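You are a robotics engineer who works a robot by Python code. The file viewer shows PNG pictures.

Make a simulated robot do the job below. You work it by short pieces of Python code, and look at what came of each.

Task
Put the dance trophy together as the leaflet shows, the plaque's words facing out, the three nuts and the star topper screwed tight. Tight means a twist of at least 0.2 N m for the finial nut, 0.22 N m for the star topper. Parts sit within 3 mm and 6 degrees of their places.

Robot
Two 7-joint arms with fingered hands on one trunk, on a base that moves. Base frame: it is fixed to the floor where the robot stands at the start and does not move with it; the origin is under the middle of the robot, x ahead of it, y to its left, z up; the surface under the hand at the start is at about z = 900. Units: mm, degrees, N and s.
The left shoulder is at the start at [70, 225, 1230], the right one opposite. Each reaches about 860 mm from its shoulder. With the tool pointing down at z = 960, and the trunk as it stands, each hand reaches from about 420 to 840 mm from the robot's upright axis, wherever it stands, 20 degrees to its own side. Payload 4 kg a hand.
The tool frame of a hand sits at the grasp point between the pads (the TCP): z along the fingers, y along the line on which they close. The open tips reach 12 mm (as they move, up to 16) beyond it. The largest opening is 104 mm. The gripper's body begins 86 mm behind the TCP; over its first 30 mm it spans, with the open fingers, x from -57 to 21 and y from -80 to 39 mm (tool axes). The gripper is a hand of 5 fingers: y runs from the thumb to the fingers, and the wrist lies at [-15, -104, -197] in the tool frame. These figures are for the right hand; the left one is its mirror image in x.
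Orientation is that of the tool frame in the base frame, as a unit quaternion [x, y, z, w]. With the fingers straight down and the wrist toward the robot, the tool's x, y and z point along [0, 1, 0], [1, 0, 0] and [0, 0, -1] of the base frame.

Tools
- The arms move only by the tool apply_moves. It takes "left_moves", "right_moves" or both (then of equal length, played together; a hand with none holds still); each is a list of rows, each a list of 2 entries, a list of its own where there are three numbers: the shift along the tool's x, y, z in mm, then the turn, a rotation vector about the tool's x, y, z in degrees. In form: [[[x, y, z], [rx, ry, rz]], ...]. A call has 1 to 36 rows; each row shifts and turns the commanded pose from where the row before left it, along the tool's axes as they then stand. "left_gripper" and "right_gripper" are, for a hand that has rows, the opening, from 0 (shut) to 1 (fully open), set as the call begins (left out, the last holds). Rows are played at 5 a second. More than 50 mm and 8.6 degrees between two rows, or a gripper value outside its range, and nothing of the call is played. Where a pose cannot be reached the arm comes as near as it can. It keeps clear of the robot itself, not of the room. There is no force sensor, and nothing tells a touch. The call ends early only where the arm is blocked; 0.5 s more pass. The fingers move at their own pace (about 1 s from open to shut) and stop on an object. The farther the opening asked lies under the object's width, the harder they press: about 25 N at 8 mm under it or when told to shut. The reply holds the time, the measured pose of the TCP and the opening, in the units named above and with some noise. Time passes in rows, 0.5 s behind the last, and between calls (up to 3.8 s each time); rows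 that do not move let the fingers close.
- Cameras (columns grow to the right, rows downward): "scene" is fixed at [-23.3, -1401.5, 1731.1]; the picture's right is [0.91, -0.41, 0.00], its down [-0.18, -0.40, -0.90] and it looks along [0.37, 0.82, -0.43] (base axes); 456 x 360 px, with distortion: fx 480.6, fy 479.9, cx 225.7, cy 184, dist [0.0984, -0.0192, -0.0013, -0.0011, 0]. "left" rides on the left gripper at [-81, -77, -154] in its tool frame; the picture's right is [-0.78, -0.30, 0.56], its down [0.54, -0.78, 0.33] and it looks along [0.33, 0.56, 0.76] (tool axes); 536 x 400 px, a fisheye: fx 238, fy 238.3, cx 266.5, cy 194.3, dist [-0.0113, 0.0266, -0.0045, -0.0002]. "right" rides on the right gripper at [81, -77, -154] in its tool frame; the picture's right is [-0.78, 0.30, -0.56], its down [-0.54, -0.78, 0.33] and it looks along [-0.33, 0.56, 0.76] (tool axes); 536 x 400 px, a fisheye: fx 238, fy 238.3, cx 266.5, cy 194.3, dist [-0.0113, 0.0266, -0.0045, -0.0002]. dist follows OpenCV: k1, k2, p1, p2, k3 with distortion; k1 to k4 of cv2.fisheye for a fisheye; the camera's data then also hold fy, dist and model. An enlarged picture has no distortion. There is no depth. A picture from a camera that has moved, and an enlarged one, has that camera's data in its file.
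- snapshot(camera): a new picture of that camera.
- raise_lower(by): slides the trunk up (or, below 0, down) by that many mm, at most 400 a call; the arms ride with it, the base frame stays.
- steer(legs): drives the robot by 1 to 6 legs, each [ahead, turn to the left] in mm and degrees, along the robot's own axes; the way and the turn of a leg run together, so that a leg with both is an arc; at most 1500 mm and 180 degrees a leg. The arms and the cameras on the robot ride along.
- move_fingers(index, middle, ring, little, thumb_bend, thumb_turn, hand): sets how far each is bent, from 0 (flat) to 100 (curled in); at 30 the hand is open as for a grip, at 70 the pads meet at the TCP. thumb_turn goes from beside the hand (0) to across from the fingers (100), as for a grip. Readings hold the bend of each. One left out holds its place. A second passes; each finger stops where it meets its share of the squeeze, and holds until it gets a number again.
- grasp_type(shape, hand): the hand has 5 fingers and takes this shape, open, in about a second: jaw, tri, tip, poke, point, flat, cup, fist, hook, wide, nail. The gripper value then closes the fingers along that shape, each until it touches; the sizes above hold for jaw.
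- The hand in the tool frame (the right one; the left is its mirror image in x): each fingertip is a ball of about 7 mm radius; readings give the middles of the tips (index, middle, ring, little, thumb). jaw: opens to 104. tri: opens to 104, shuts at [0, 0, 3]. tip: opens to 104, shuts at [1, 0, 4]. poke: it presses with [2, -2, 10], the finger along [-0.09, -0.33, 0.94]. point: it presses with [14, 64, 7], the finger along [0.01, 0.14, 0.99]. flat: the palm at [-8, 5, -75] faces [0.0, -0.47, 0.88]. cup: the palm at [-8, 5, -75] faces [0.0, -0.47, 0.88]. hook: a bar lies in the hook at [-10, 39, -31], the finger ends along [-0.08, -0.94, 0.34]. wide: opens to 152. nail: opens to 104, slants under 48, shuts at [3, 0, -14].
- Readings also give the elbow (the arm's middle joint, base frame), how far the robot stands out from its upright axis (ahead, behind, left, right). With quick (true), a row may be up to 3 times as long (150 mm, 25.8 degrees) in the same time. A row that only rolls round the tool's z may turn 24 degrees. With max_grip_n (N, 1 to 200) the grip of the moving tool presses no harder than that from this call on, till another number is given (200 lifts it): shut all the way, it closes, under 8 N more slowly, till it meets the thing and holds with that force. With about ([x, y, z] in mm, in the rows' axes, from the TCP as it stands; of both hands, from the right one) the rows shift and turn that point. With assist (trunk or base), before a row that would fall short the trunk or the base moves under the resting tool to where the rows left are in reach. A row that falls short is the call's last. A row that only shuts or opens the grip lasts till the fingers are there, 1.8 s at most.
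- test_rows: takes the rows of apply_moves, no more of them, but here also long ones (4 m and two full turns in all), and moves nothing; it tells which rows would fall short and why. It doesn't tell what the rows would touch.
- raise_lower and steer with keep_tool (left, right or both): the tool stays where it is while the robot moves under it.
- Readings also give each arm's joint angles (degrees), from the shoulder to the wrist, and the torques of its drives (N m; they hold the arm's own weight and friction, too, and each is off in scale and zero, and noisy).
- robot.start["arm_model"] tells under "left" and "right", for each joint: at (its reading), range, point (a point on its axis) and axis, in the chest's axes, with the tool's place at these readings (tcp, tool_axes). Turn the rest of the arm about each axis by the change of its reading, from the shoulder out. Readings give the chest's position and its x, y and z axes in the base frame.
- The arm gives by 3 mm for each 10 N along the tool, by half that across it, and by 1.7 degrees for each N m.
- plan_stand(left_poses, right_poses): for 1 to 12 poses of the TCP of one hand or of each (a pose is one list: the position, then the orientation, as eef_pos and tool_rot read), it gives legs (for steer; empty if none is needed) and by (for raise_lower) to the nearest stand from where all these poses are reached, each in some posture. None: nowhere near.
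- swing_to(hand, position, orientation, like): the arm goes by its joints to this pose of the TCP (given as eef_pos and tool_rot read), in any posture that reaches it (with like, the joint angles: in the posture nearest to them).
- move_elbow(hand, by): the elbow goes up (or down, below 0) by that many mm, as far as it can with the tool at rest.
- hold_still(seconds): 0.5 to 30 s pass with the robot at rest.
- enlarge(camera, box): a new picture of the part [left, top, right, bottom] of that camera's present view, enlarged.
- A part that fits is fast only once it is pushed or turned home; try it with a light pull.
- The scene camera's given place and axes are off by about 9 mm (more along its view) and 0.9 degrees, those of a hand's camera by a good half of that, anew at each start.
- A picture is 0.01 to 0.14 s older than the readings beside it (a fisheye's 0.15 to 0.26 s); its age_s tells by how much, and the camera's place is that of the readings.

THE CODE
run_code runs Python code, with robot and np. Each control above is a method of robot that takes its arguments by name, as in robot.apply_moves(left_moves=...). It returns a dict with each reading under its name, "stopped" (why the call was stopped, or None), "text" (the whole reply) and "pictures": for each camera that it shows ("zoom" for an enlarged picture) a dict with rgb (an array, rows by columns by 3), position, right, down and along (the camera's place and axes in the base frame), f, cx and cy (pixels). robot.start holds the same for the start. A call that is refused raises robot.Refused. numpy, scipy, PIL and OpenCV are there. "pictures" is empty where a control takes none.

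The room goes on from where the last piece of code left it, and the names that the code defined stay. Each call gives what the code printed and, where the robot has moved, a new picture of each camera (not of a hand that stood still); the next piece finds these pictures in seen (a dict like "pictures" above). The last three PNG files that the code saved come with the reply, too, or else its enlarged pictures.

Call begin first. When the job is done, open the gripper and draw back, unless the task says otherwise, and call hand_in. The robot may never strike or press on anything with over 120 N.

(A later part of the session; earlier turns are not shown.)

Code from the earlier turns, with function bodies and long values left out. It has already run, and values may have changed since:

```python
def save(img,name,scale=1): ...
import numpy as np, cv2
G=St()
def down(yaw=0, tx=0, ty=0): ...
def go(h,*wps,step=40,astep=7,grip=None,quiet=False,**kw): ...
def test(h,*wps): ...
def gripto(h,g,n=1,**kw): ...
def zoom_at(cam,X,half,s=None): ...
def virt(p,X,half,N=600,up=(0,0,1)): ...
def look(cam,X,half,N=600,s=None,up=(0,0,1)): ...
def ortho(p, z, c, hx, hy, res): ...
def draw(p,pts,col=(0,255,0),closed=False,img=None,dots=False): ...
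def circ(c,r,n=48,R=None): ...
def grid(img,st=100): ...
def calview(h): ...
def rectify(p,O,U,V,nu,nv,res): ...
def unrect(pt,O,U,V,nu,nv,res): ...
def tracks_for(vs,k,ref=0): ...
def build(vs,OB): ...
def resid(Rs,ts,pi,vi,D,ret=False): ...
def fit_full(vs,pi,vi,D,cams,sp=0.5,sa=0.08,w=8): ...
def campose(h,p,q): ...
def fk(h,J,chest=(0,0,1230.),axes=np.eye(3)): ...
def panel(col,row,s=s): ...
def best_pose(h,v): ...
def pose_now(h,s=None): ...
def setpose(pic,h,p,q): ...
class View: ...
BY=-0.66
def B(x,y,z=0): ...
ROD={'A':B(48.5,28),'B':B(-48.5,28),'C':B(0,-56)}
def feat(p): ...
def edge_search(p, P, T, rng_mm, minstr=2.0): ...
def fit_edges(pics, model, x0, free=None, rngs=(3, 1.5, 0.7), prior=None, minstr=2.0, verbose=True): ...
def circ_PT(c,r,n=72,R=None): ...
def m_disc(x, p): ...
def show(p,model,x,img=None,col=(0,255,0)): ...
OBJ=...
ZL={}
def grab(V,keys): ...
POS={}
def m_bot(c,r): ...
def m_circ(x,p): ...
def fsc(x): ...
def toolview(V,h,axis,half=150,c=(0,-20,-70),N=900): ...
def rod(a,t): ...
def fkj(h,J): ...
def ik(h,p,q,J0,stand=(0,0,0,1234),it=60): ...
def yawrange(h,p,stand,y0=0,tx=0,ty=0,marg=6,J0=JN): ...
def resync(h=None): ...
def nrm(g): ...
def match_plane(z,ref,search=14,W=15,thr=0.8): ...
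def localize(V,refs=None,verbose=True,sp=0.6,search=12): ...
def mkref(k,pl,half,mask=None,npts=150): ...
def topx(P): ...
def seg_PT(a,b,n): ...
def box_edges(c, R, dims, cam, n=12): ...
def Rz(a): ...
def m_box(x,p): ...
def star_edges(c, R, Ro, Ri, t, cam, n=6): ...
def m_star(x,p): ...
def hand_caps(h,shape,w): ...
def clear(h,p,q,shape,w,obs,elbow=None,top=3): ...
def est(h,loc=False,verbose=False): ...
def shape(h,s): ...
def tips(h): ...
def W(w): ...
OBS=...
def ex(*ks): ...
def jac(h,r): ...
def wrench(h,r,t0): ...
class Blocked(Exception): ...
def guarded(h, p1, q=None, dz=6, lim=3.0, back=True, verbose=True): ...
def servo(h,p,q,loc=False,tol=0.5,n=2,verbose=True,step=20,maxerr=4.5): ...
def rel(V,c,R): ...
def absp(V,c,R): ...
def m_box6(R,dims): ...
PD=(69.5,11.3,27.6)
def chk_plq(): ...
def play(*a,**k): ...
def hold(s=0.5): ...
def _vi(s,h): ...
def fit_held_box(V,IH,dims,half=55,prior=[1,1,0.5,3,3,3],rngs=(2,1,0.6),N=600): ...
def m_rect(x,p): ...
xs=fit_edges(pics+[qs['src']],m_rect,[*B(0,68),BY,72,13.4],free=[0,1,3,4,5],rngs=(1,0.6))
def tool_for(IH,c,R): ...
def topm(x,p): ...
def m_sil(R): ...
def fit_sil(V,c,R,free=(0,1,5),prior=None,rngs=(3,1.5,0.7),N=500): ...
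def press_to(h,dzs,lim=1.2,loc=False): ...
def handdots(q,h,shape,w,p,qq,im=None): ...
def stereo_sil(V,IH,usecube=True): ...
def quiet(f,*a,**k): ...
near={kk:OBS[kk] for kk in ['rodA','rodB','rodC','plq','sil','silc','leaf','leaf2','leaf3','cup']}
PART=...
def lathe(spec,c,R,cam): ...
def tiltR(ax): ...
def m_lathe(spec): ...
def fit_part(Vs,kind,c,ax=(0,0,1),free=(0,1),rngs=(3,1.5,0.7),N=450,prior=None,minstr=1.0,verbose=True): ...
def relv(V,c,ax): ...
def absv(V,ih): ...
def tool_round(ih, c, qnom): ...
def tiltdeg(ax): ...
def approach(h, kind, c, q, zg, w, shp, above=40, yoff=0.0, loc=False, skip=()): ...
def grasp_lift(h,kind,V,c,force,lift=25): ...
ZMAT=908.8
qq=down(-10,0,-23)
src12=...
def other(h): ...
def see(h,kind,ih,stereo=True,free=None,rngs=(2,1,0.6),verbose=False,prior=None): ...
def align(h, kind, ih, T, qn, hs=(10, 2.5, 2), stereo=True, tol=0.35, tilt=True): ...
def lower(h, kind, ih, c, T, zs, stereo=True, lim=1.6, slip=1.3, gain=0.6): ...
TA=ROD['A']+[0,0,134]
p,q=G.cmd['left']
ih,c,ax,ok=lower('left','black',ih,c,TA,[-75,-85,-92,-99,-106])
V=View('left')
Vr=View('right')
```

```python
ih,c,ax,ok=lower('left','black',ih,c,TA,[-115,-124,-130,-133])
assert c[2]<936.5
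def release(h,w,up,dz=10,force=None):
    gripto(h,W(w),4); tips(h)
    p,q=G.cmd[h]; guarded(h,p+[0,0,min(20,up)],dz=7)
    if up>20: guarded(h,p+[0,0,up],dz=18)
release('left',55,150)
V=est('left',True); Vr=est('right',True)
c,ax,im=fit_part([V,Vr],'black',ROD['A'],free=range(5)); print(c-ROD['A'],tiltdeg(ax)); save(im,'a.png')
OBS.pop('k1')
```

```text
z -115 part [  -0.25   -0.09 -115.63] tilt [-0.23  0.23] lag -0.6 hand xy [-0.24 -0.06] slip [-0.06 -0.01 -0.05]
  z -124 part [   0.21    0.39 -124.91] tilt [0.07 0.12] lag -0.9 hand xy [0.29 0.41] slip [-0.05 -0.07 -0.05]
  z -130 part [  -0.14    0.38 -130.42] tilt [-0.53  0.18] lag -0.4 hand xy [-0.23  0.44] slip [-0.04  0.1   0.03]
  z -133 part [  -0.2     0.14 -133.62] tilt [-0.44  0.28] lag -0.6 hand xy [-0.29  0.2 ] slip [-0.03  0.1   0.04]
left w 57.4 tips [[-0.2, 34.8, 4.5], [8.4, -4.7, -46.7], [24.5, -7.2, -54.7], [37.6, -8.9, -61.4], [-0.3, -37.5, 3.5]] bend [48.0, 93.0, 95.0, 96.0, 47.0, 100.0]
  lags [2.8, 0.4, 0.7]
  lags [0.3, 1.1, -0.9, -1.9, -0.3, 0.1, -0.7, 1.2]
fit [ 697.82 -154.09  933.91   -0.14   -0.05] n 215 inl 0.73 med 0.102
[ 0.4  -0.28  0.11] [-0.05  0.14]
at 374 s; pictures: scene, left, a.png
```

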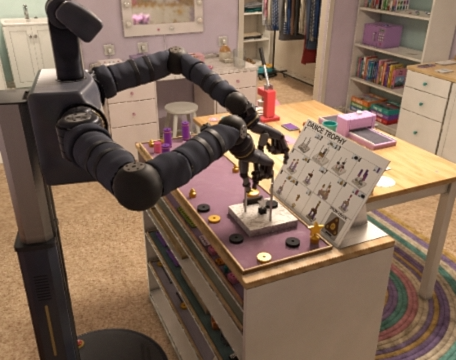

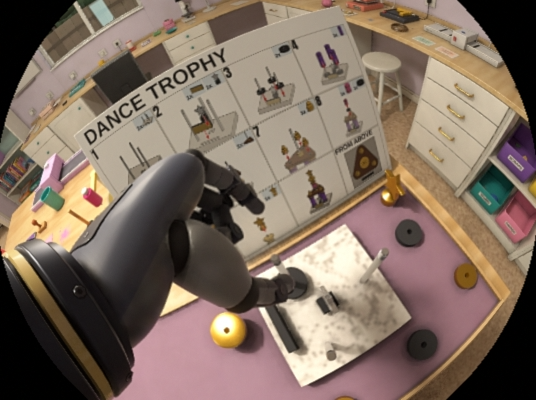

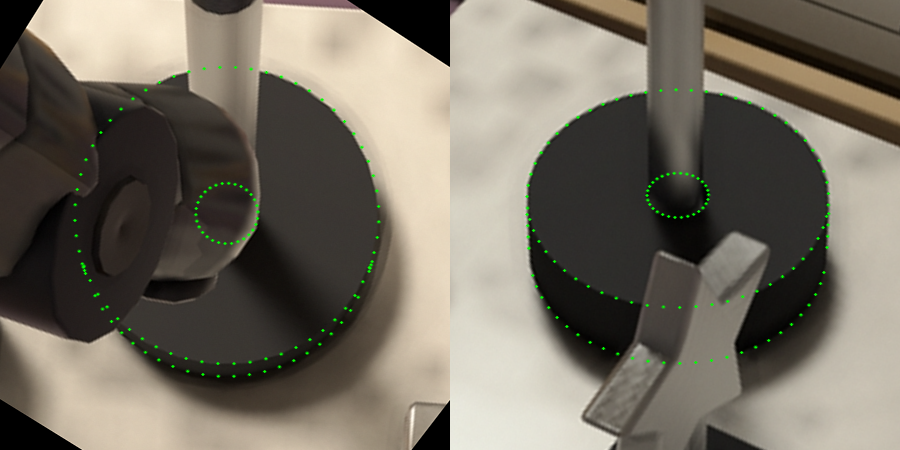

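```python
for y in [-5,0,5,10,15,20]:
    q=down(y,0,-22); p=ROD['B']+[0,0,2]-q.apply([3.6,-2.5,11.9])
    print(y,[clear('left',p+[0,0,dz],q,'tip',56,near,top=2) for dz in [0,25]])
qq=down(8,0,-22); c=np.array([494.3,-42.8,ZMAT])
print(clear('left',c+[0,0,8.5]-qq.apply([0,0,3.5]),qq,'tip',60,{**ex('k2','mat'),'n':(497,62,13,942)}))
print(test('left',(c+[0,0,190],qq),(c+[0,0,10],qq),(c+[0,0,190],qq),(ROD['B']+[0,0,160],qq),(ROD['B']+[0,0,10],qq)))
```

```text
-5 [[(6.0, 'silc', 2), (7.5, 'plq', 6)], [(9.6, 'rodB', 4), (13.0, 'sil', 2)]]
0 [[(7.5, 'plq', 6), (9.3, 'silc', 2)], [(9.6, 'rodB', 4), (16.3, 'sil', 2)]]
5 [[(7.5, 'plq', 6), (9.6, 'rodB', 4)], [(9.6, 'rodB', 4), (19.5, 'sil', 2)]]
10 [[(7.5, 'plq', 6), (9.6, 'rodB', 4)], [(9.6, 'rodB', 4), (22.8, 'sil', 2)]]
15 [[(7.5, 'plq', 6), (9.6, 'rodB', 4)], [(9.6, 'rodB', 4), (21.3, 'plq', 2)]]
20 [[(5.0, 'plq', 1), (9.6, 'rodB', 4)], [(9.6, 'rodB', 4), (18.7, 'plq', 2)]]
[(-7.7, 'rimN', 14), (20.8, 'n', 9), (56.5, 'marble', 1)]
every row is in reach
left fingertips at the last pose, as now bent (base frame): [[634.0, -149.0, 939.0], [592.0, -128.0, 984.0], [586.0, -111.0, 985.0], [583.0, -96.0, 987.0], [564.0, -158.0, 941.0]]
at 374 s; pictures: scene
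```

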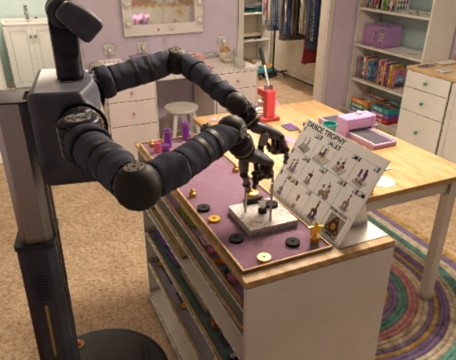

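```python
OBS['rimN']=(461,120,0,12,1080,918); OBS['n2']=(497,62,13,942)
qp=down(-85,0,-22)
print(clear('left',c+[0,0,8.5]-qp.apply([0,0,3.5]),qp,'tip',60,ex('k2','mat')))
print(test('left',((620,-40,1110),down(-30,0,-22)),(c+[0,0,130],qp),(c+[0,0,10],qp)))
go('left',(G.cmd['left'][0]+[0,0,25],None),((620,-40,1110),down(-30,0,-22)),(c+[0,0,130],qp),(c+[0,0,55],qp,20),grip=W(60))
V,c=approach('left','black',c,qp,8.6,60,'tip',yoff=-2)
```

```text
[(7.4, 'g1', 1), (15.7, 'rimN', 14), (26.3, 'marble', 9)]
every row is in reach
left fingertips at the last pose, as now bent (base frame): [[494.0, -77.0, 915.0], [517.0, -36.0, 959.0], [535.0, -32.0, 960.0], [549.0, -29.0, 962.0], [488.0, -8.0, 916.0]]
left t 377.9 p [493.  -42.8 963.6] err [-1.3 -0.  -0.2] aerr [-0.09  0.39  0.04] w 59.7 J [79.5, 38.1, -105.1, 101.1, 114.4, -40.2, -23.4]
fit [494.62 -42.76 908.8    0.     0.  ] n 118 inl 0.79 med 0.151
  lags [-0.5, -0.8, -0.8, -1.3]
fit [494.13 -42.34 908.8    0.     0.  ] n 119 inl 0.75 med 0.135
  lags [1.5, 1.4, 0.2]
fit [493.66 -43.65 908.8    0.     0.  ] n 119 inl 0.8 med 0.067
grasp point in tool [ 0.06 -0.54  3.84]
left w 60.2 tips [[0.8, 36.9, 4.0], [8.4, -4.7, -46.7], [24.5, -7.2, -54.7], [37.6, -8.9, -61.4], [0.3, -38.1, 2.6]] bend [47.0, 93.0, 95.0, 96.0, 47.0, 100.0]
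at 387 s; pictures: scene, left, a.png
```

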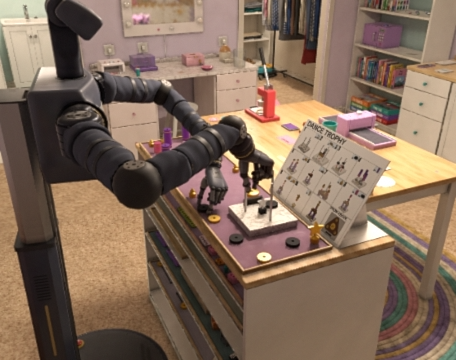

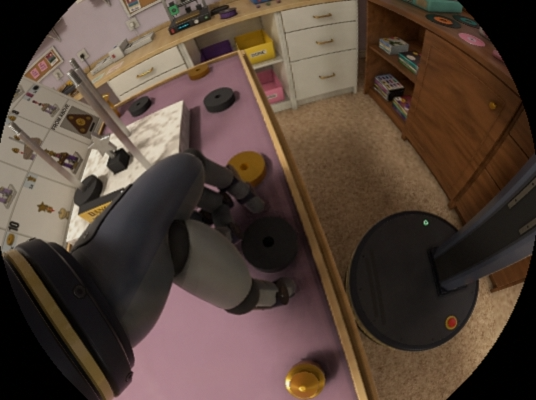

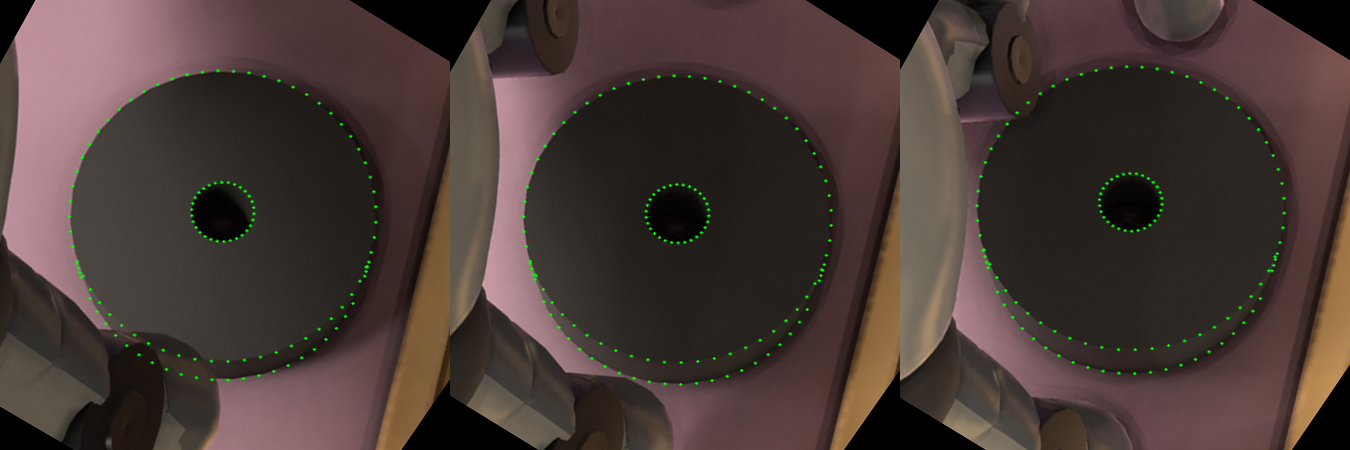

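```python
PART['black']['rg']=20.5; PART['gold']['rg']=18.5
ih=grasp_lift('left','black',V,c,10)
TB=ROD['B']+[0,0,134]
p,q=tool_round(ih,TB+[0,0,18],qq); p0,q0=G.cmd['left']
go('left',(p0+[0,0,60],None),((540,-30,p[2]),down(-30,0,-22)),(p,q),step=20)
ih,c,ax=align('left','black',ih,TB,qq)
```

```text
left w 36.8 tips [[0.8, 24.1, 4.6], [8.2, -4.1, -51.7], [23.7, -7.0, -60.6], [35.1, -7.7, -66.4], [-1.3, -29.2, 3.3]] bend [57.0, 96.0, 98.0, 99.0, 55.0, 100.0]
left w 37.7 tips [[0.8, 24.1, 4.6], [7.5, -3.1, -56.4], [25.1, -5.9, -64.1], [37.2, -5.1, -69.4], [-0.1, -29.2, 2.9]] bend [56.0, 100.0, 100.0, 100.0, 55.0, 100.0]
fit [493.91 -43.23 931.86   0.23  -0.15] n 116 inl 0.84 med 0.084
in hand [ 3.42 -1.9  11.76] tilt [-0.15 -0.23]
left t 395.0 p [ 602.3 -149.8 1098.1] err [0.21 1.32 0.12] aerr [ 0.04 -0.04  0.14] w 36.9 J [97.8, 16.3, -102.5, 107.0, 50.6, -75.0, 125.7]
  at [ 0.75  1.15 17.44] [ 0.53 -0.23] ih [ 4.13 -1.59 12.11]
  at [-0.63  0.51 10.53] [0.19 0.  ] ih [ 3.99 -1.73 11.91]
  at [ 1.41 -0.52  2.  ] [-0.2   0.17] ih [ 4.   -1.76 11.86]
  at [ 0.04 -0.28  1.66] [-0.38  0.2 ] ih [ 4.01 -1.63 12.01]
at 399 s; pictures: scene, left, a.png
```

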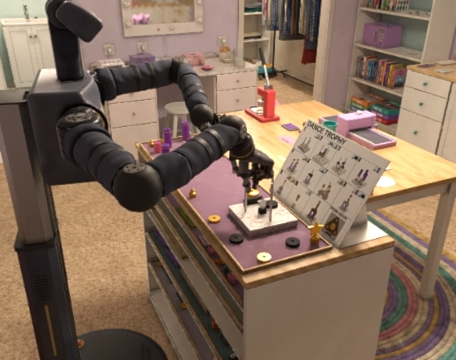

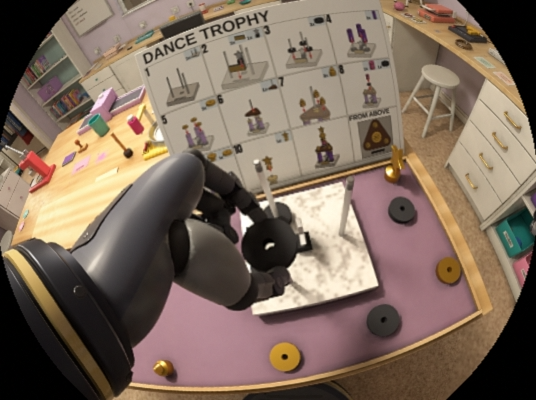

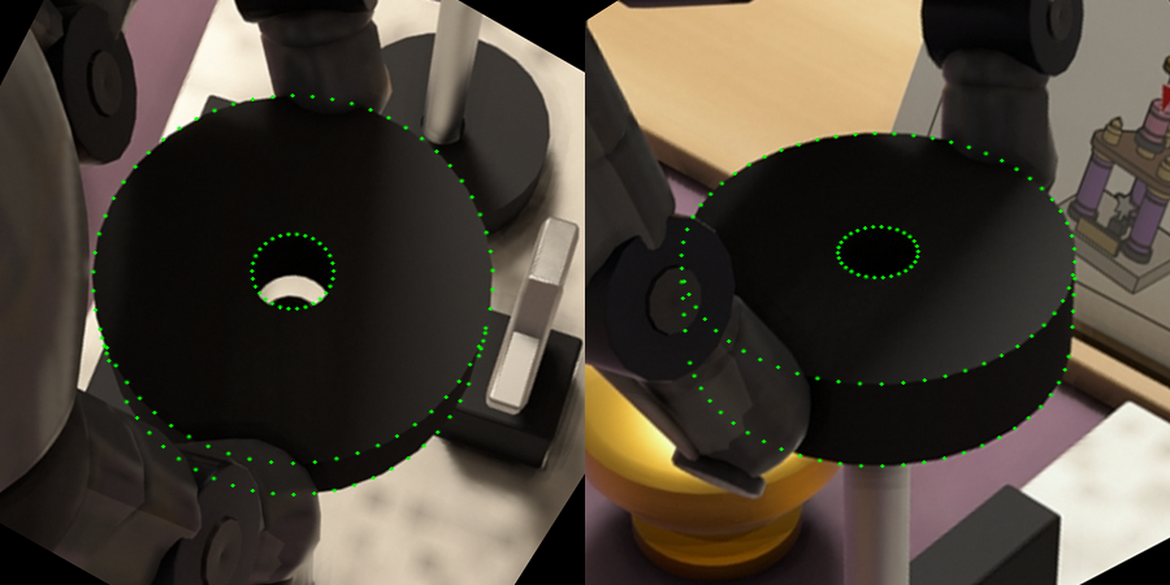

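```python
ih,c,ax,ok=lower('left','black',ih,c,TB,[-0.5,-3,-7,-14,-26,-42,-60,-78,-96,-110,-120],lim=2.2)
V=View('left'); Vr=View('right')
save(np.hstack([V.look(c+[20,20,20],70,700)['rgb'],Vr.look(c+[20,20,20],80,700)['rgb']]),'b.png')
```

```text
z -0.5 part [ 0.29 -0.48  0.35] tilt [-0.41  0.14] lag 0.9 hand xy [ 0.29 -0.51] slip [0.06 0.01 0.07]
  z -3 part [-0.14  0.67 -3.04] tilt [-0.33  0.06] lag -0.0 hand xy [-0.14  0.62] slip [0.09 0.01 0.07]
  z -7 part [-0.19 -0.9  -7.38] tilt [-0.39  0.11] lag -0.4 hand xy [-0.17 -0.92] slip [-0.01 -0.02 -0.08]
  z -14 part [ -0.87  -0.75 -14.63] tilt [-0.22  0.33] lag -0.6 hand xy [-0.8  -0.83] slip [ 0.07 -0.05 -0.05]
  z -26 part [ -0.43   0.83 -25.92] tilt [-0.05  0.12] lag 0.1 hand xy [-0.31  1.19] slip [-0.44 -0.16 -0.16]
  z -42 part [  0.65   0.06 -42.81] tilt [-0.12  0.33] lag -0.8 hand xy [0.71 0.02] slip [ 0.05 -0.05  0.01]
  z -60 part [  0.15   0.16 -59.91] tilt [-0.21  0.15] lag 0.1 hand xy [0.13 0.16] slip [0.05 0.02 0.11]
  z -78 part [  0.17  -0.09 -78.49] tilt [-0.46  0.15] lag -0.5 hand xy [ 0.16 -0.12] slip [0.04 0.01 0.05]
  z -96 part [ -0.41   0.47 -95.24] tilt [0.02 0.26] lag 0.8 hand xy [-0.09  0.45] slip [-0.05 -0.31 -0.28]
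  z -110 part [  -0.46   -0.07 -110.41] tilt [0.11 0.07] lag -0.4 hand xy [-0.25 -0.1 ] slip [ 0.01 -0.21 -0.15]
  z -120 part [   0.12    0.39 -120.6 ] tilt [-0.04  0.25] lag -0.6 hand xy [0.28 0.4 ] slip [ 0.   -0.16 -0.02]
at 416 s; pictures: scene, left, a.png, b.png
```

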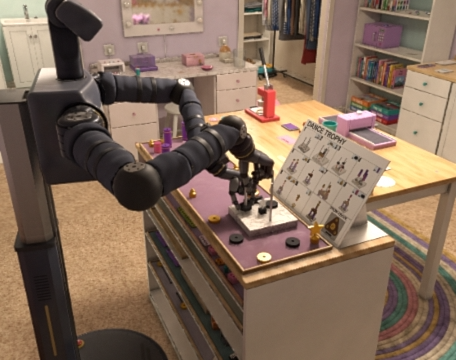

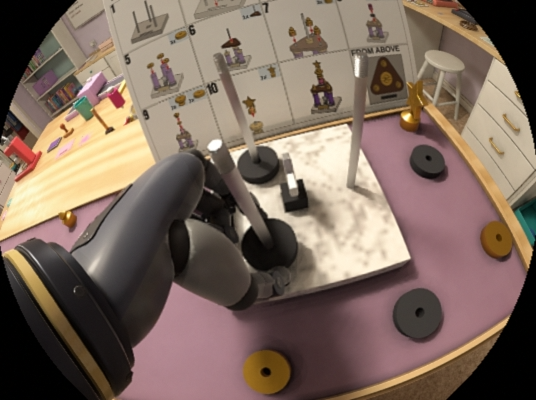

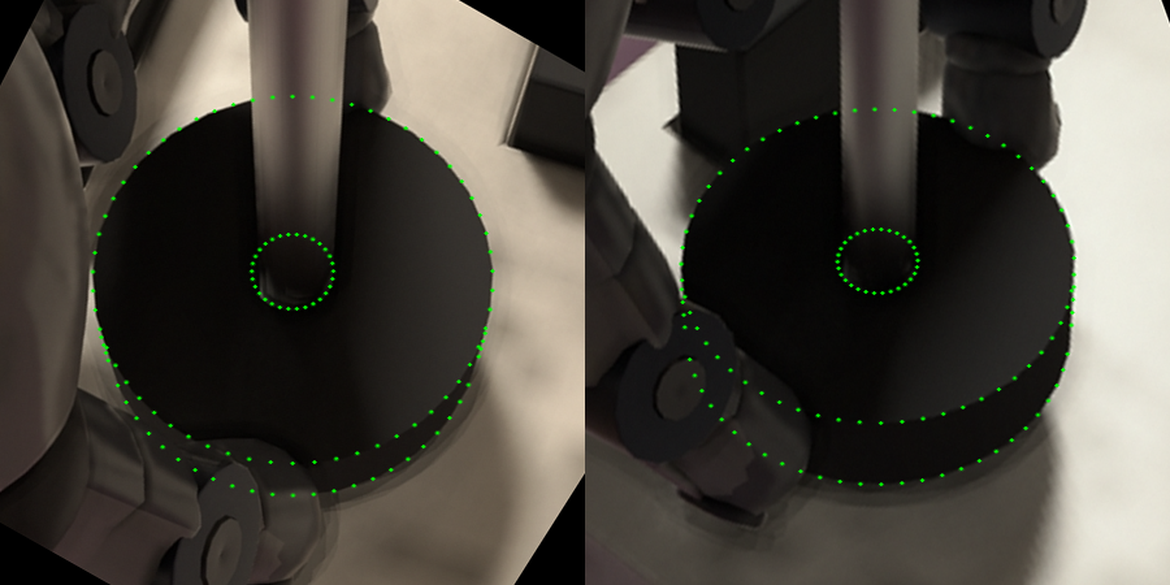

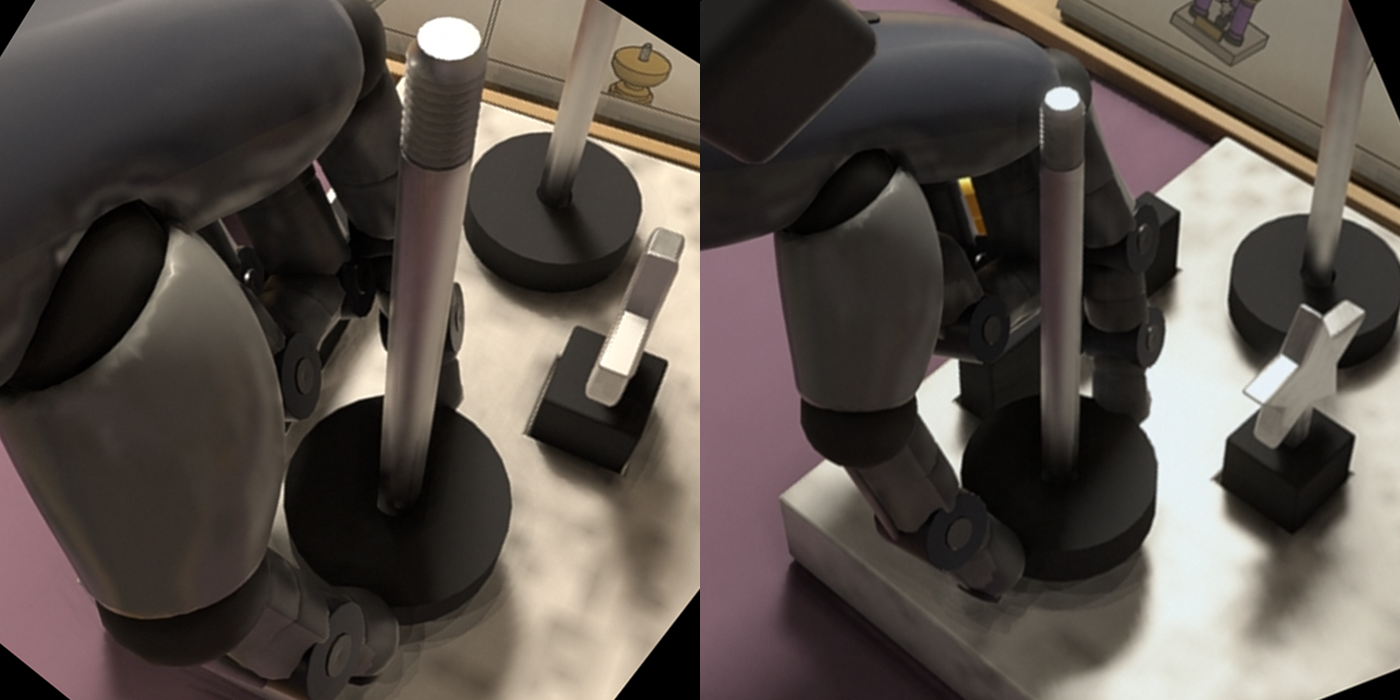

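```python
ih,c,ax,ok=lower('left','black',ih,c,TB,[-127,-131],lim=2.2)
release('left',55,150); OBS.pop('k2')
OBSL=((600,0,1130),down(-15))
go('left',(G.cmd['left'][0]+[0,0,25],None),OBSL)
V=est('left',True); Vr=est('right',True)
c,ax,im=fit_part([V,Vr],'black',ROD['B'],free=range(5)); print(c-ROD['B'],tiltdeg(ax))
qv=V.look(xs[:3]+[0,0,10],55,450); x=fit_edges([qv['src']],m_box,[*xs[:2],927.8,BY,*PD],free=[0,1,2,3],rngs=(2,1,0.6),minstr=1.0)
save(np.hstack([im,show(qv,m_box,x)]),'a.png')
qs=[virt(z,[727,-368,945],50,600) for z in ZL['top']]+[Vr.look([727,-368,945],50,600)]
save(np.hstack([grid(q['rgb']) for q in qs]),'b.png')
```

```text
z -127 part [   0.28   -0.54 -126.33] tilt [ 0.22 -0.7 ] lag 0.7 hand xy [ 0.43 -0.73] slip [ 0.14 -0.12 -0.21]
  z -131 part [  -0.59    0.18 -130.41] tilt [-0.02  0.37] lag 0.6 hand xy [-0.54  0.2 ] slip [-0.04 -0.05 -0.08]
left w 56.1 tips [[-0.5, 35.8, 4.3], [8.1, -3.2, -46.9], [24.3, -7.3, -56.5], [36.5, -7.6, -60.6], [0.2, -36.5, 2.4]] bend [48.0, 93.0, 95.0, 96.0, 49.0, 100.0]
  lags [1.5, 0.6, 0.6]
  lags [0.2, -0.3, -0.1, -0.7, -1.9, -0.1, -1.6, -0.0]
left t 429.0 p [ 598.9   -2.4 1128.9] err [-1.1 -2.4 -1.1] aerr [ 0.18  0.14 -0.11] w 56.1 J [109.4, 37.0, -107.3, 119.4, 63.6, -70.9, 84.3]
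fit [ 600.7  -152.18  933.86   -0.14    0.1 ] n 238 inl 0.87 med 0.084
[0.28 0.52 0.06] [0.1  0.14]
fit [ 649.82 -112.96  927.64   -1.25   69.5    11.3    27.6 ] n 99 inl 0.71 med 0.12
at 430 s; pictures: scene, left, a.png, b.png
```

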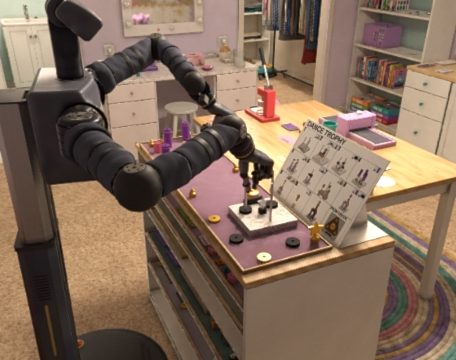

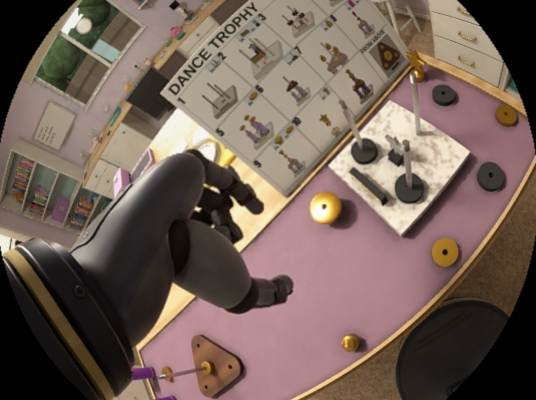

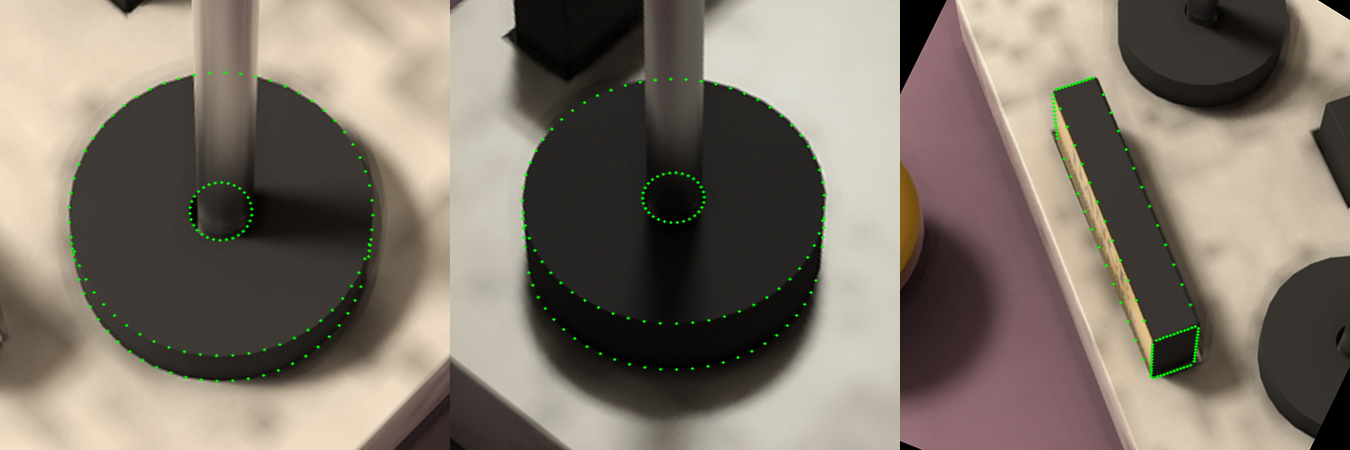

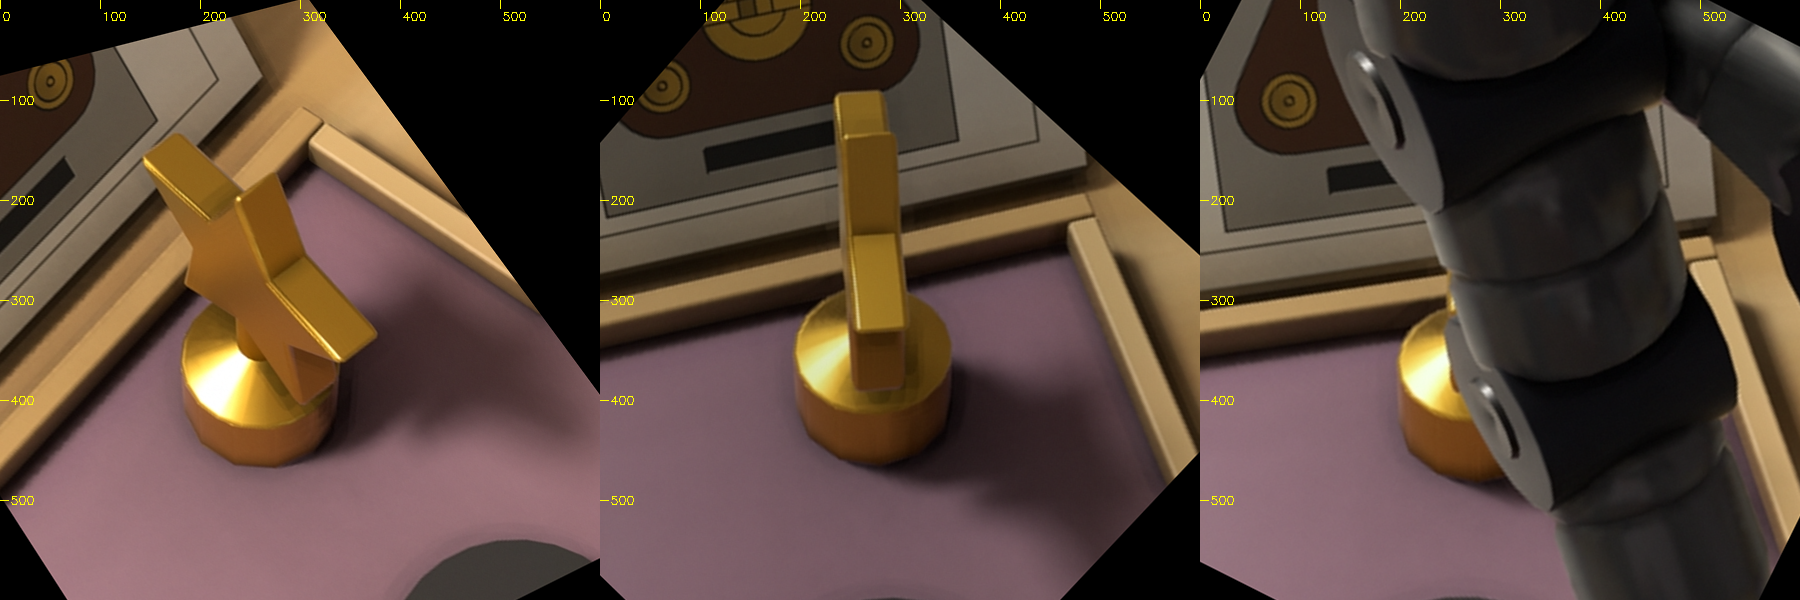

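```python
OBS['top']=(732,-362,-12,52,28,986)
for k in ['k3','k4']:
    c=np.array([*POS[k][:2],ZMAT])
    print(k,[(y,)+clear('right',c+[0,0,8.5]-down(y,0,24).apply([0,0,3.5]),down(y,0,24),'tip',60,ex(k,'mat'),top=1)[0][:2] for y in range(-90,121,15)])
```

```text
k3 [(-90, 15.9, 'rimN'), (-75, 15.9, 'rimN'), (-60, 17.4, 'rimN'), (-45, 11.9, 'rimN'), (-30, 6.5, 'rimN'), (-15, 2.9, 'marble'), (0, -9.7, 'marble'), (15, -10.7, 'marble'), (30, -7.5, 'marble'), (45, -1.0, 'marble'), (60, -0.0, 'marble'), (75, -0.1, 'marble'), (90, -0.1, 'marble'), (105, -0.1, 'marble'), (120, 2.7, 'marble')]
k4 [(-90, 7.3, 'rimR'), (-75, 8.0, 'rimR'), (-60, 11.3, 'rimR'), (-45, 5.8, 'top'), (-30, -4.9, 'top'), (-15, -15.2, 'top'), (0, -22.2, 'top'), (15, -16.6, 'top'), (30, -11.8, 'top'), (45, -19.0, 'top'), (60, -22.4, 'top'), (75, -20.9, 'top'), (90, -18.2, 'top'), (105, -8.6, 'top'), (120, -18.3, 'leaf2')]
at 430 s; pictures: none, as the robot has not moved
```

```python
qp=down(-62,0,24); c=np.array([*POS['k4'][:2],ZMAT])
for dz in [0,30,60,120,200]: print(clear('right',c+[0,0,8.5+dz]-qp.apply([0,0,3.5]),qp,'tip',60,ex('k4','mat')))
qq=down(-10,0,24)
print(test('right',((600,-380,1130),down(-20,0,24)),(c+[0,0,200],qp),(c+[0,0,10],qp),(c+[0,0,190],qp),(ROD['C']+[0,0,160],qq),(ROD['C']+[0,0,10],qq)))
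go('right',((600,-380,1130),down(-20,0,24)),(c+[0,0,200],qp),(c+[0,0,55],qp,20),grip=W(60))
V,c=approach('right','black',c,qp,8.6,60,'tip',yoff=-1)
```

```text
[(10.7, 'rimR', 1), (16.7, 'top', 2), (22.7, 'rodC', 20)]
[(16.7, 'top', 2), (33.9, 'rimR', 2), (42.8, 'marble', 14)]
[(16.7, 'top', 2), (57.5, 'marble', 14), (59.1, 'rimR', 2)]
[(49.4, 'top', 2), (62.4, 'rodC', 13), (101.4, 'leaf', 2)]
[(81.0, 'rodC', 14), (126.2, 'top', 2), (134.7, 'leaf2', 1)]
every row is in reach
right fingertips at the last pose, as now bent (base frame): [[660.0, -236.0, 942.0], [639.0, -263.0, 984.0], [633.0, -280.0, 985.0], [630.0, -292.0, 986.0], [635.0, -233.0, 942.0]]
right t 434.4 p [ 663.5 -347.   964.6] err [-0.73  1.63  0.8 ] aerr [-0.14  0.28  0.16] w 59.9 J [70.8, 45.0, -92.2, 96.3, 29.7, -71.1, 126.6]
fit [ 663.52 -349.9   908.8     0.      0.  ] n 113 inl 0.87 med 0.078
  lags [0.2, 0.5, 1.0, -0.2]
fit [ 663.61 -349.5   908.8     0.      0.  ] n 119 inl 0.96 med 0.063
  lags [0.3, 0.8, 0.4]
fit [ 664.07 -349.41  908.8     0.      0.  ] n 119 inl 0.68 med 0.151
grasp point in tool [ 0.19 -1.23  2.59]
right w 59.9 tips [[-0.3, 36.2, 4.2], [-8.5, -4.9, -47.0], [-25.2, -6.3, -56.0], [-36.4, -7.4, -60.9], [0.1, -38.2, 2.7]] bend [47.0, 93.0, 95.0, 96.0, 48.0, 100.0]
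at 444 s; pictures: scene, right, a.png
```

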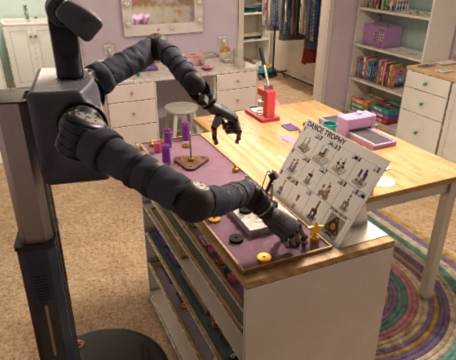

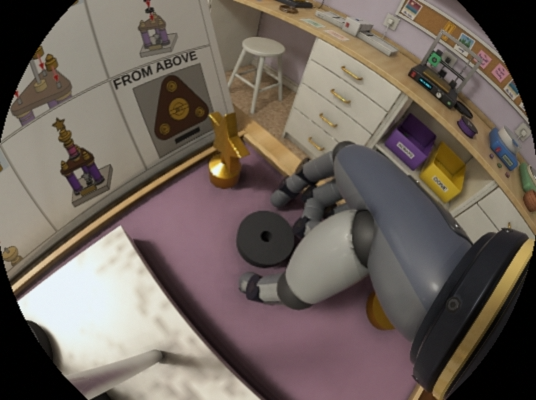

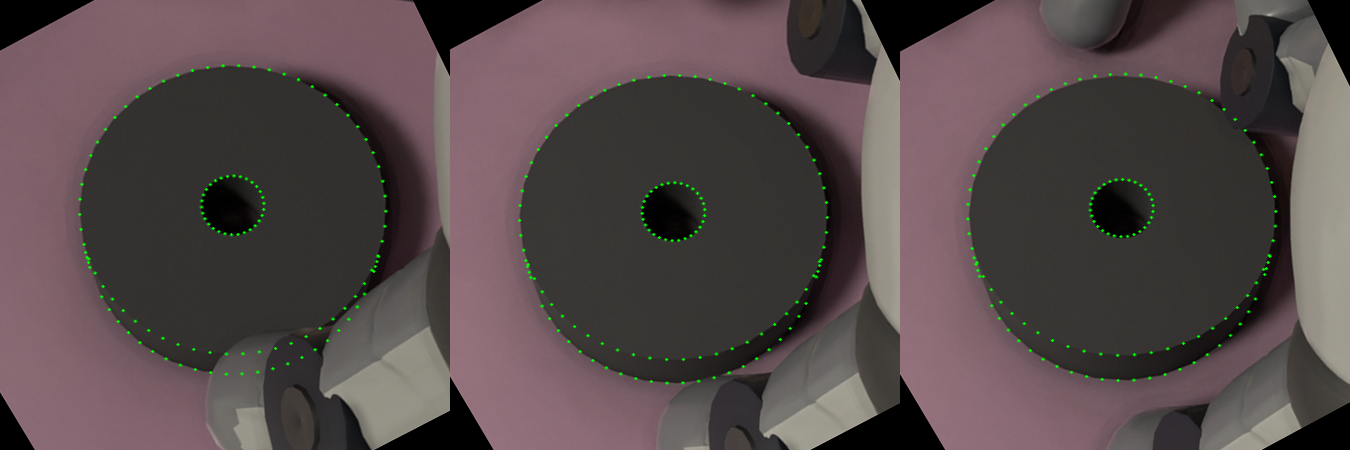

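```python
ih=grasp_lift('right','black',V,c,10)
TC=ROD['C']+[0,0,134]
p,q=tool_round(ih,TC+[0,0,18],qq); p0,q0=G.cmd['right']
go('right',((p0[0],p0[1],p[2]),None),(p,q),step=20)
ih,c,ax=align('right','black',ih,TC,qq)
```

```text
right w 37.3 tips [[0.5, 24.6, 3.7], [-9.2, -3.9, -52.2], [-24.6, -7.1, -59.4], [-36.0, -8.1, -65.7], [0.2, -28.8, 3.3]] bend [56.0, 96.0, 98.0, 99.0, 55.0, 100.0]
right w 37.8 tips [[0.5, 24.6, 3.7], [-8.7, -3.4, -56.1], [-24.7, -5.3, -63.1], [-35.5, -7.3, -68.3], [0.2, -28.8, 3.3]] bend [56.0, 99.0, 100.0, 100.0, 55.0, 100.0]
fit [ 662.91 -348.41  933.75    0.72    0.35] n 111 inl 0.82 med 0.112
in hand [-3.56 -2.41 10.33] tilt [ 0.35 -0.72]
right t 450.8 p [ 649.4 -237.4 1096.9] err [-0.63  1.17  0.18] aerr [ 0.15 -0.02  0.22] w 37.8 J [83.3, 50.1, -87.0, 103.6, 63.0, -50.2, 69.5]
  at [ 1.37  1.05 15.99] [-1.24  0.24] ih [-4.6  -1.23 12.04]
  at [-0.23 -0.65  9.81] [-0.03  0.19] ih [-4.56 -1.24 11.96]
  at [-0.3  -0.3   2.95] [-0.07  0.18] ih [-4.57 -1.23 11.96]
  at [0.4  0.56 2.6 ] [-0.13  0.25] ih [-4.67 -1.14 12.15]
  at [ 0.11 -0.48  1.35] [-0.05  0.23] ih [-4.59 -1.22 11.98]
  at [ 0.32 -0.58  2.27] [-0.12  0.12] ih [-4.55 -1.22 11.96]
  at [-0.64  0.81  1.67] [-0.12  0.2 ] ih [-4.67 -1.15 12.14]
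at 458 s; pictures: scene, right, a.png
```

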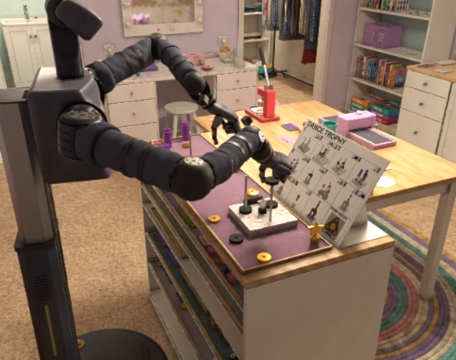

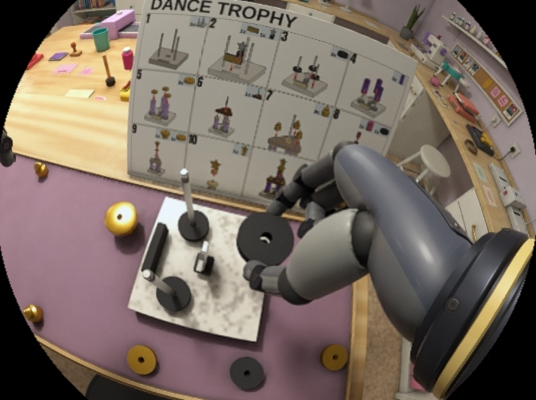

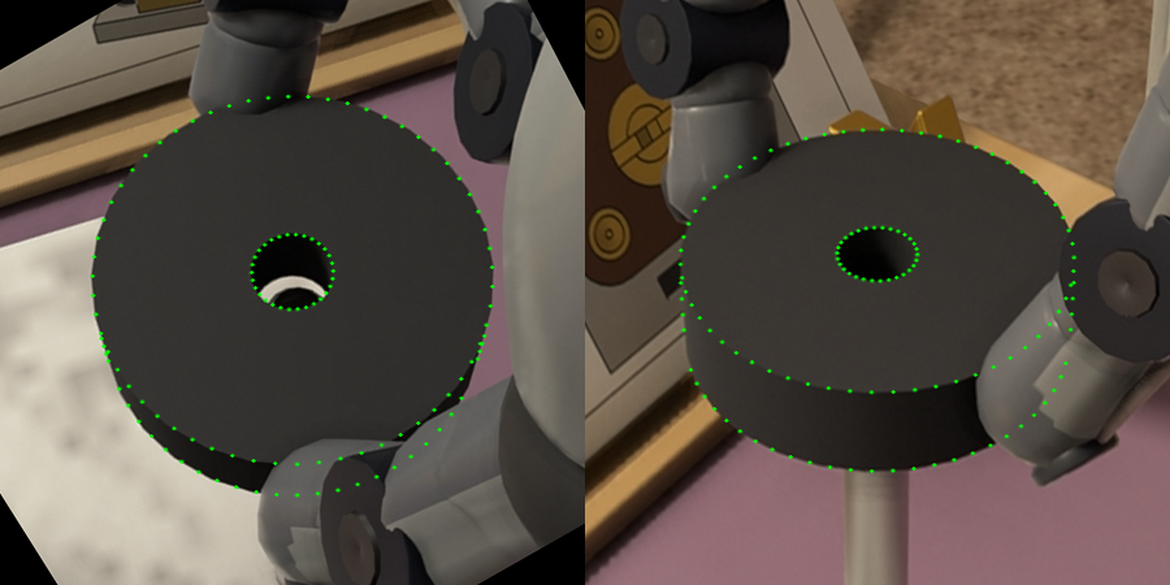

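```python
ih,c,ax,ok=lower('right','black',ih,c,TC,[-0.5,-3,-7,-14,-26,-42,-60,-78,-96,-112,-124,-130,-133],lim=2.2,gain=0.5)
assert ok or c[2]<936
release('right',55,150); OBS.pop('k4')
OBSR=((520,-350,1130),down(25))
go('right',(G.cmd['right'][0]+[0,0,25],None),OBSR)
V=est('left',True); Vr=est('right',True)
c,ax,im=fit_part([V,Vr],'black',ROD['C'],free=range(5)); print(c-ROD['C'],tiltdeg(ax)); save(im,'a.png')
```

```text
z -0.5 part [-0.4   0.07  0.12] tilt [-0.01  0.21] lag 0.6 hand xy [-0.4   0.02] slip [ 0.1  -0.01 -0.13]
  z -3 part [ 0.28 -0.05 -2.8 ] tilt [ 0.84 -0.53] lag 0.2 hand xy [ 0.06 -0.29] slip [ 0.38  0.17 -0.16]
  z -7 part [ 0.12 -0.23 -6.13] tilt [ 0.51 -0.33] lag 0.9 hand xy [-0.13 -0.28] slip [ 0.21  0.23 -0.25]
  z -14 part [  0.03  -0.72 -13.13] tilt [0.01 0.05] lag 0.9 hand xy [-0.2  -0.31] slip [-0.26  0.3  -0.31]
  z -26 part [  0.57  -0.25 -25.63] tilt [0.   0.12] lag 0.4 hand xy [0.33 0.2 ] slip [-0.33  0.31 -0.24]
  z -42 part [ -0.37   0.1  -41.1 ] tilt [0.08 0.11] lag 0.9 hand xy [-0.54  0.53] slip [-0.3   0.24 -0.32]
  z -60 part [ -0.39   0.16 -59.59] tilt [-0.03  0.23] lag 0.4 hand xy [-0.58  0.67] slip [-0.37  0.27 -0.32]
  z -78 part [  0.28  -0.01 -76.85] tilt [0.11 0.15] lag 1.1 hand xy [0.23 0.46] slip [-0.34  0.13 -0.37]
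  z -96 part [  0.17  -0.74 -95.83] tilt [-0.08  0.22] lag 0.2 hand xy [ 0.09 -0.22] slip [-0.46  0.17 -0.2 ]
  z -112 part [   0.2    -0.34 -111.85] tilt [ 0.35 -0.23] lag 0.2 hand xy [ 0.06 -0.16] slip [-0.03  0.17 -0.28]
  z -124 part [  -0.33    0.07 -124.38] tilt [ 0.44 -0.14] lag -0.4 hand xy [-0.42  0.22] slip [-0.01  0.11 -0.31]
  z -130 part [   0.13   -0.   -129.81] tilt [ 0.59 -0.29] lag 0.2 hand xy [0.03 0.13] slip [ 0.07  0.12 -0.43]
  z -133 part [   0.26   -0.49 -133.29] tilt [0.05 0.33] lag -0.3 hand xy [0.15 0.17] slip [-0.54  0.23 -0.35]
right w 54.6 tips [[0.1, 33.8, 4.5], [-9.3, -4.0, -48.2], [-25.5, -6.9, -56.7], [-35.6, -8.7, -61.4], [0.0, -35.5, 3.2]] bend [48.0, 93.0, 95.0, 96.0, 49.0, 100.0]
  lags [1.7, 2.1, 1.7]
  lags [-0.6, 0.1, -0.7, -0.6, -2.0, -3.3, -1.3, -1.8]
right t 488.0 p [ 516.9 -350.1 1129. ] err [-3.1 -0.1 -1. ] aerr [ 0.35 -0.09  0.16] w 54.6 J [88.2, 74.8, -81.5, 117.8, 87.4, -59.3, 9.2]
fit [ 648.47 -237.85  933.49   -0.25   -0.23] n 240 inl 0.83 med 0.097
[ 0.52 -0.6  -0.31] [-0.23  0.25]
at 488 s; pictures: scene, right, a.png
```

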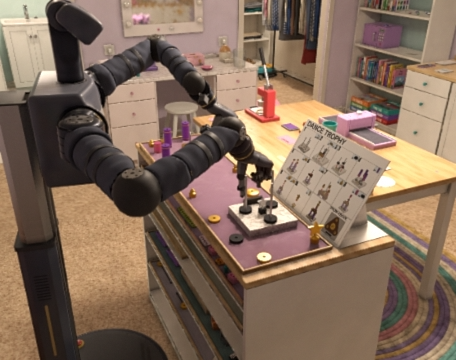

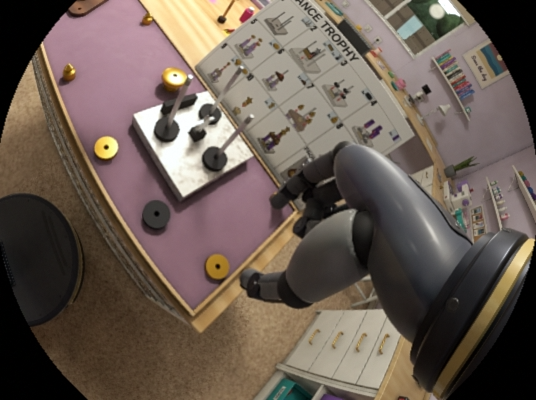

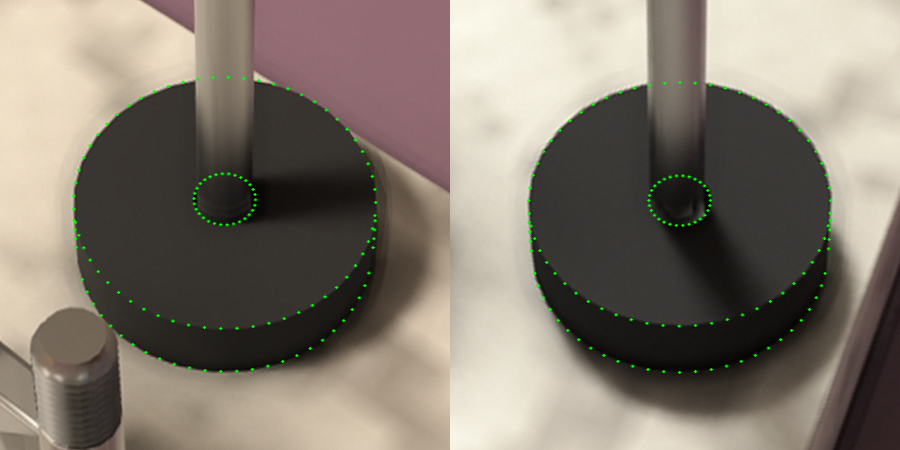

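```python
OBJ.update({'p1':(668,612),'p2':(565,555),'p3':(497,372),'pink':(502,512),'g3':(640,520),'g4':(565,615),'n1':(500,590),'plate':(592,330),'n2':(497,62),'n3':(720,185)})
KZ={'p1':(950,62),'p2':(950,62),'p3':(950,62),'pink':(930,40),'g3':(915,40),'g4':(915,40),'n1':(925,32),'plate':(950,135),'n2':(925,32),'n3':(925,32)}
SV=[]
for P,keys in [(((600,180,1120),down(0)),['n2','n3','plate','p3']),(((560,480,1140),down(-10)),['plate','p3','n3','g3']),(((560,690,1110),down(15)),['p1','p2','pink','g3','g4','n1','p3','plate']),(((660,690,1110),down(-20)),['p1','p2','pink','g3','g4','n1'])]:
    t=test('left',P).split('\n')[0]
    if 'every' not in t: print(t); continue
    go('left',P); V=View('left'); SV.append(V)
    for k in keys:
        try: ZL.setdefault(k,[]).append(V.zoom([*OBJ[k],KZ[k][0]],KZ[k][1]*1.2))
        except Exception as e: print(k,'no view')
ks_=['p1','p2','p3','pink','g3','g4','n1','n2','n3']
VQ={k:[virt(z,[*OBJ[k],KZ[k][0]],KZ[k][1],300) for z in ZL[k]] for k in ks_}
rows=[np.hstack([grid(VQ[k][min(i,len(VQ[k])-1)]['rgb']) for k in ks_[:5]]) for i in range(3)]
save(np.vstack(rows),'a.png')
rows=[np.hstack([grid(VQ[k][min(i,len(VQ[k])-1)]['rgb']) for k in ks_[5:]]) for i in range(2)]
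save(np.vstack(rows),'b.png')
PQ=[virt(z,[*OBJ['plate'],950],130,650) for z in ZL['plate']]
save(np.hstack([grid(q['rgb']) for q in PQ]),'c.png')
```

```text
left t 490.6 p [ 599.5  179.3 1119.7] err [-0.5 -0.7 -0.3] aerr [-0.   -0.16  0.  ] w 56.1 J [113.7, 67.7, -112.8, 130.2, 59.8, -73.4, 78.0]
left t 493.9 p [ 559.3  480.2 1143.5] err [-0.7  0.2  3.5] aerr [0.18 0.15 0.1 ] w 56.1 J [122.8, 110.5, -104.1, 108.1, 85.5, -72.6, -1.7]
left t 496.1 p [ 556.5  689.  1111.5] err [-3.5 -1.   1.5] aerr [-0.   -0.   -0.05] w 56.1 J [121.6, 107.2, -105.5, 73.5, 82.7, -65.1, -9.5]
left hand would fall short: row 1 (row 1: the arm is stretched; short by 6.0 mm and 2.0 degrees; no clear posture reaches the last pose from here; it does with the base 200.0 mm ahead and 0.0 to the left; it does with the tool turned by [28.0, -10.0, 0.0] degrees about the base axes; with assist the robot looks for a place from which the rows are in reach)
at 497 s; pictures: scene, left, a.png, b.png, c.png
```

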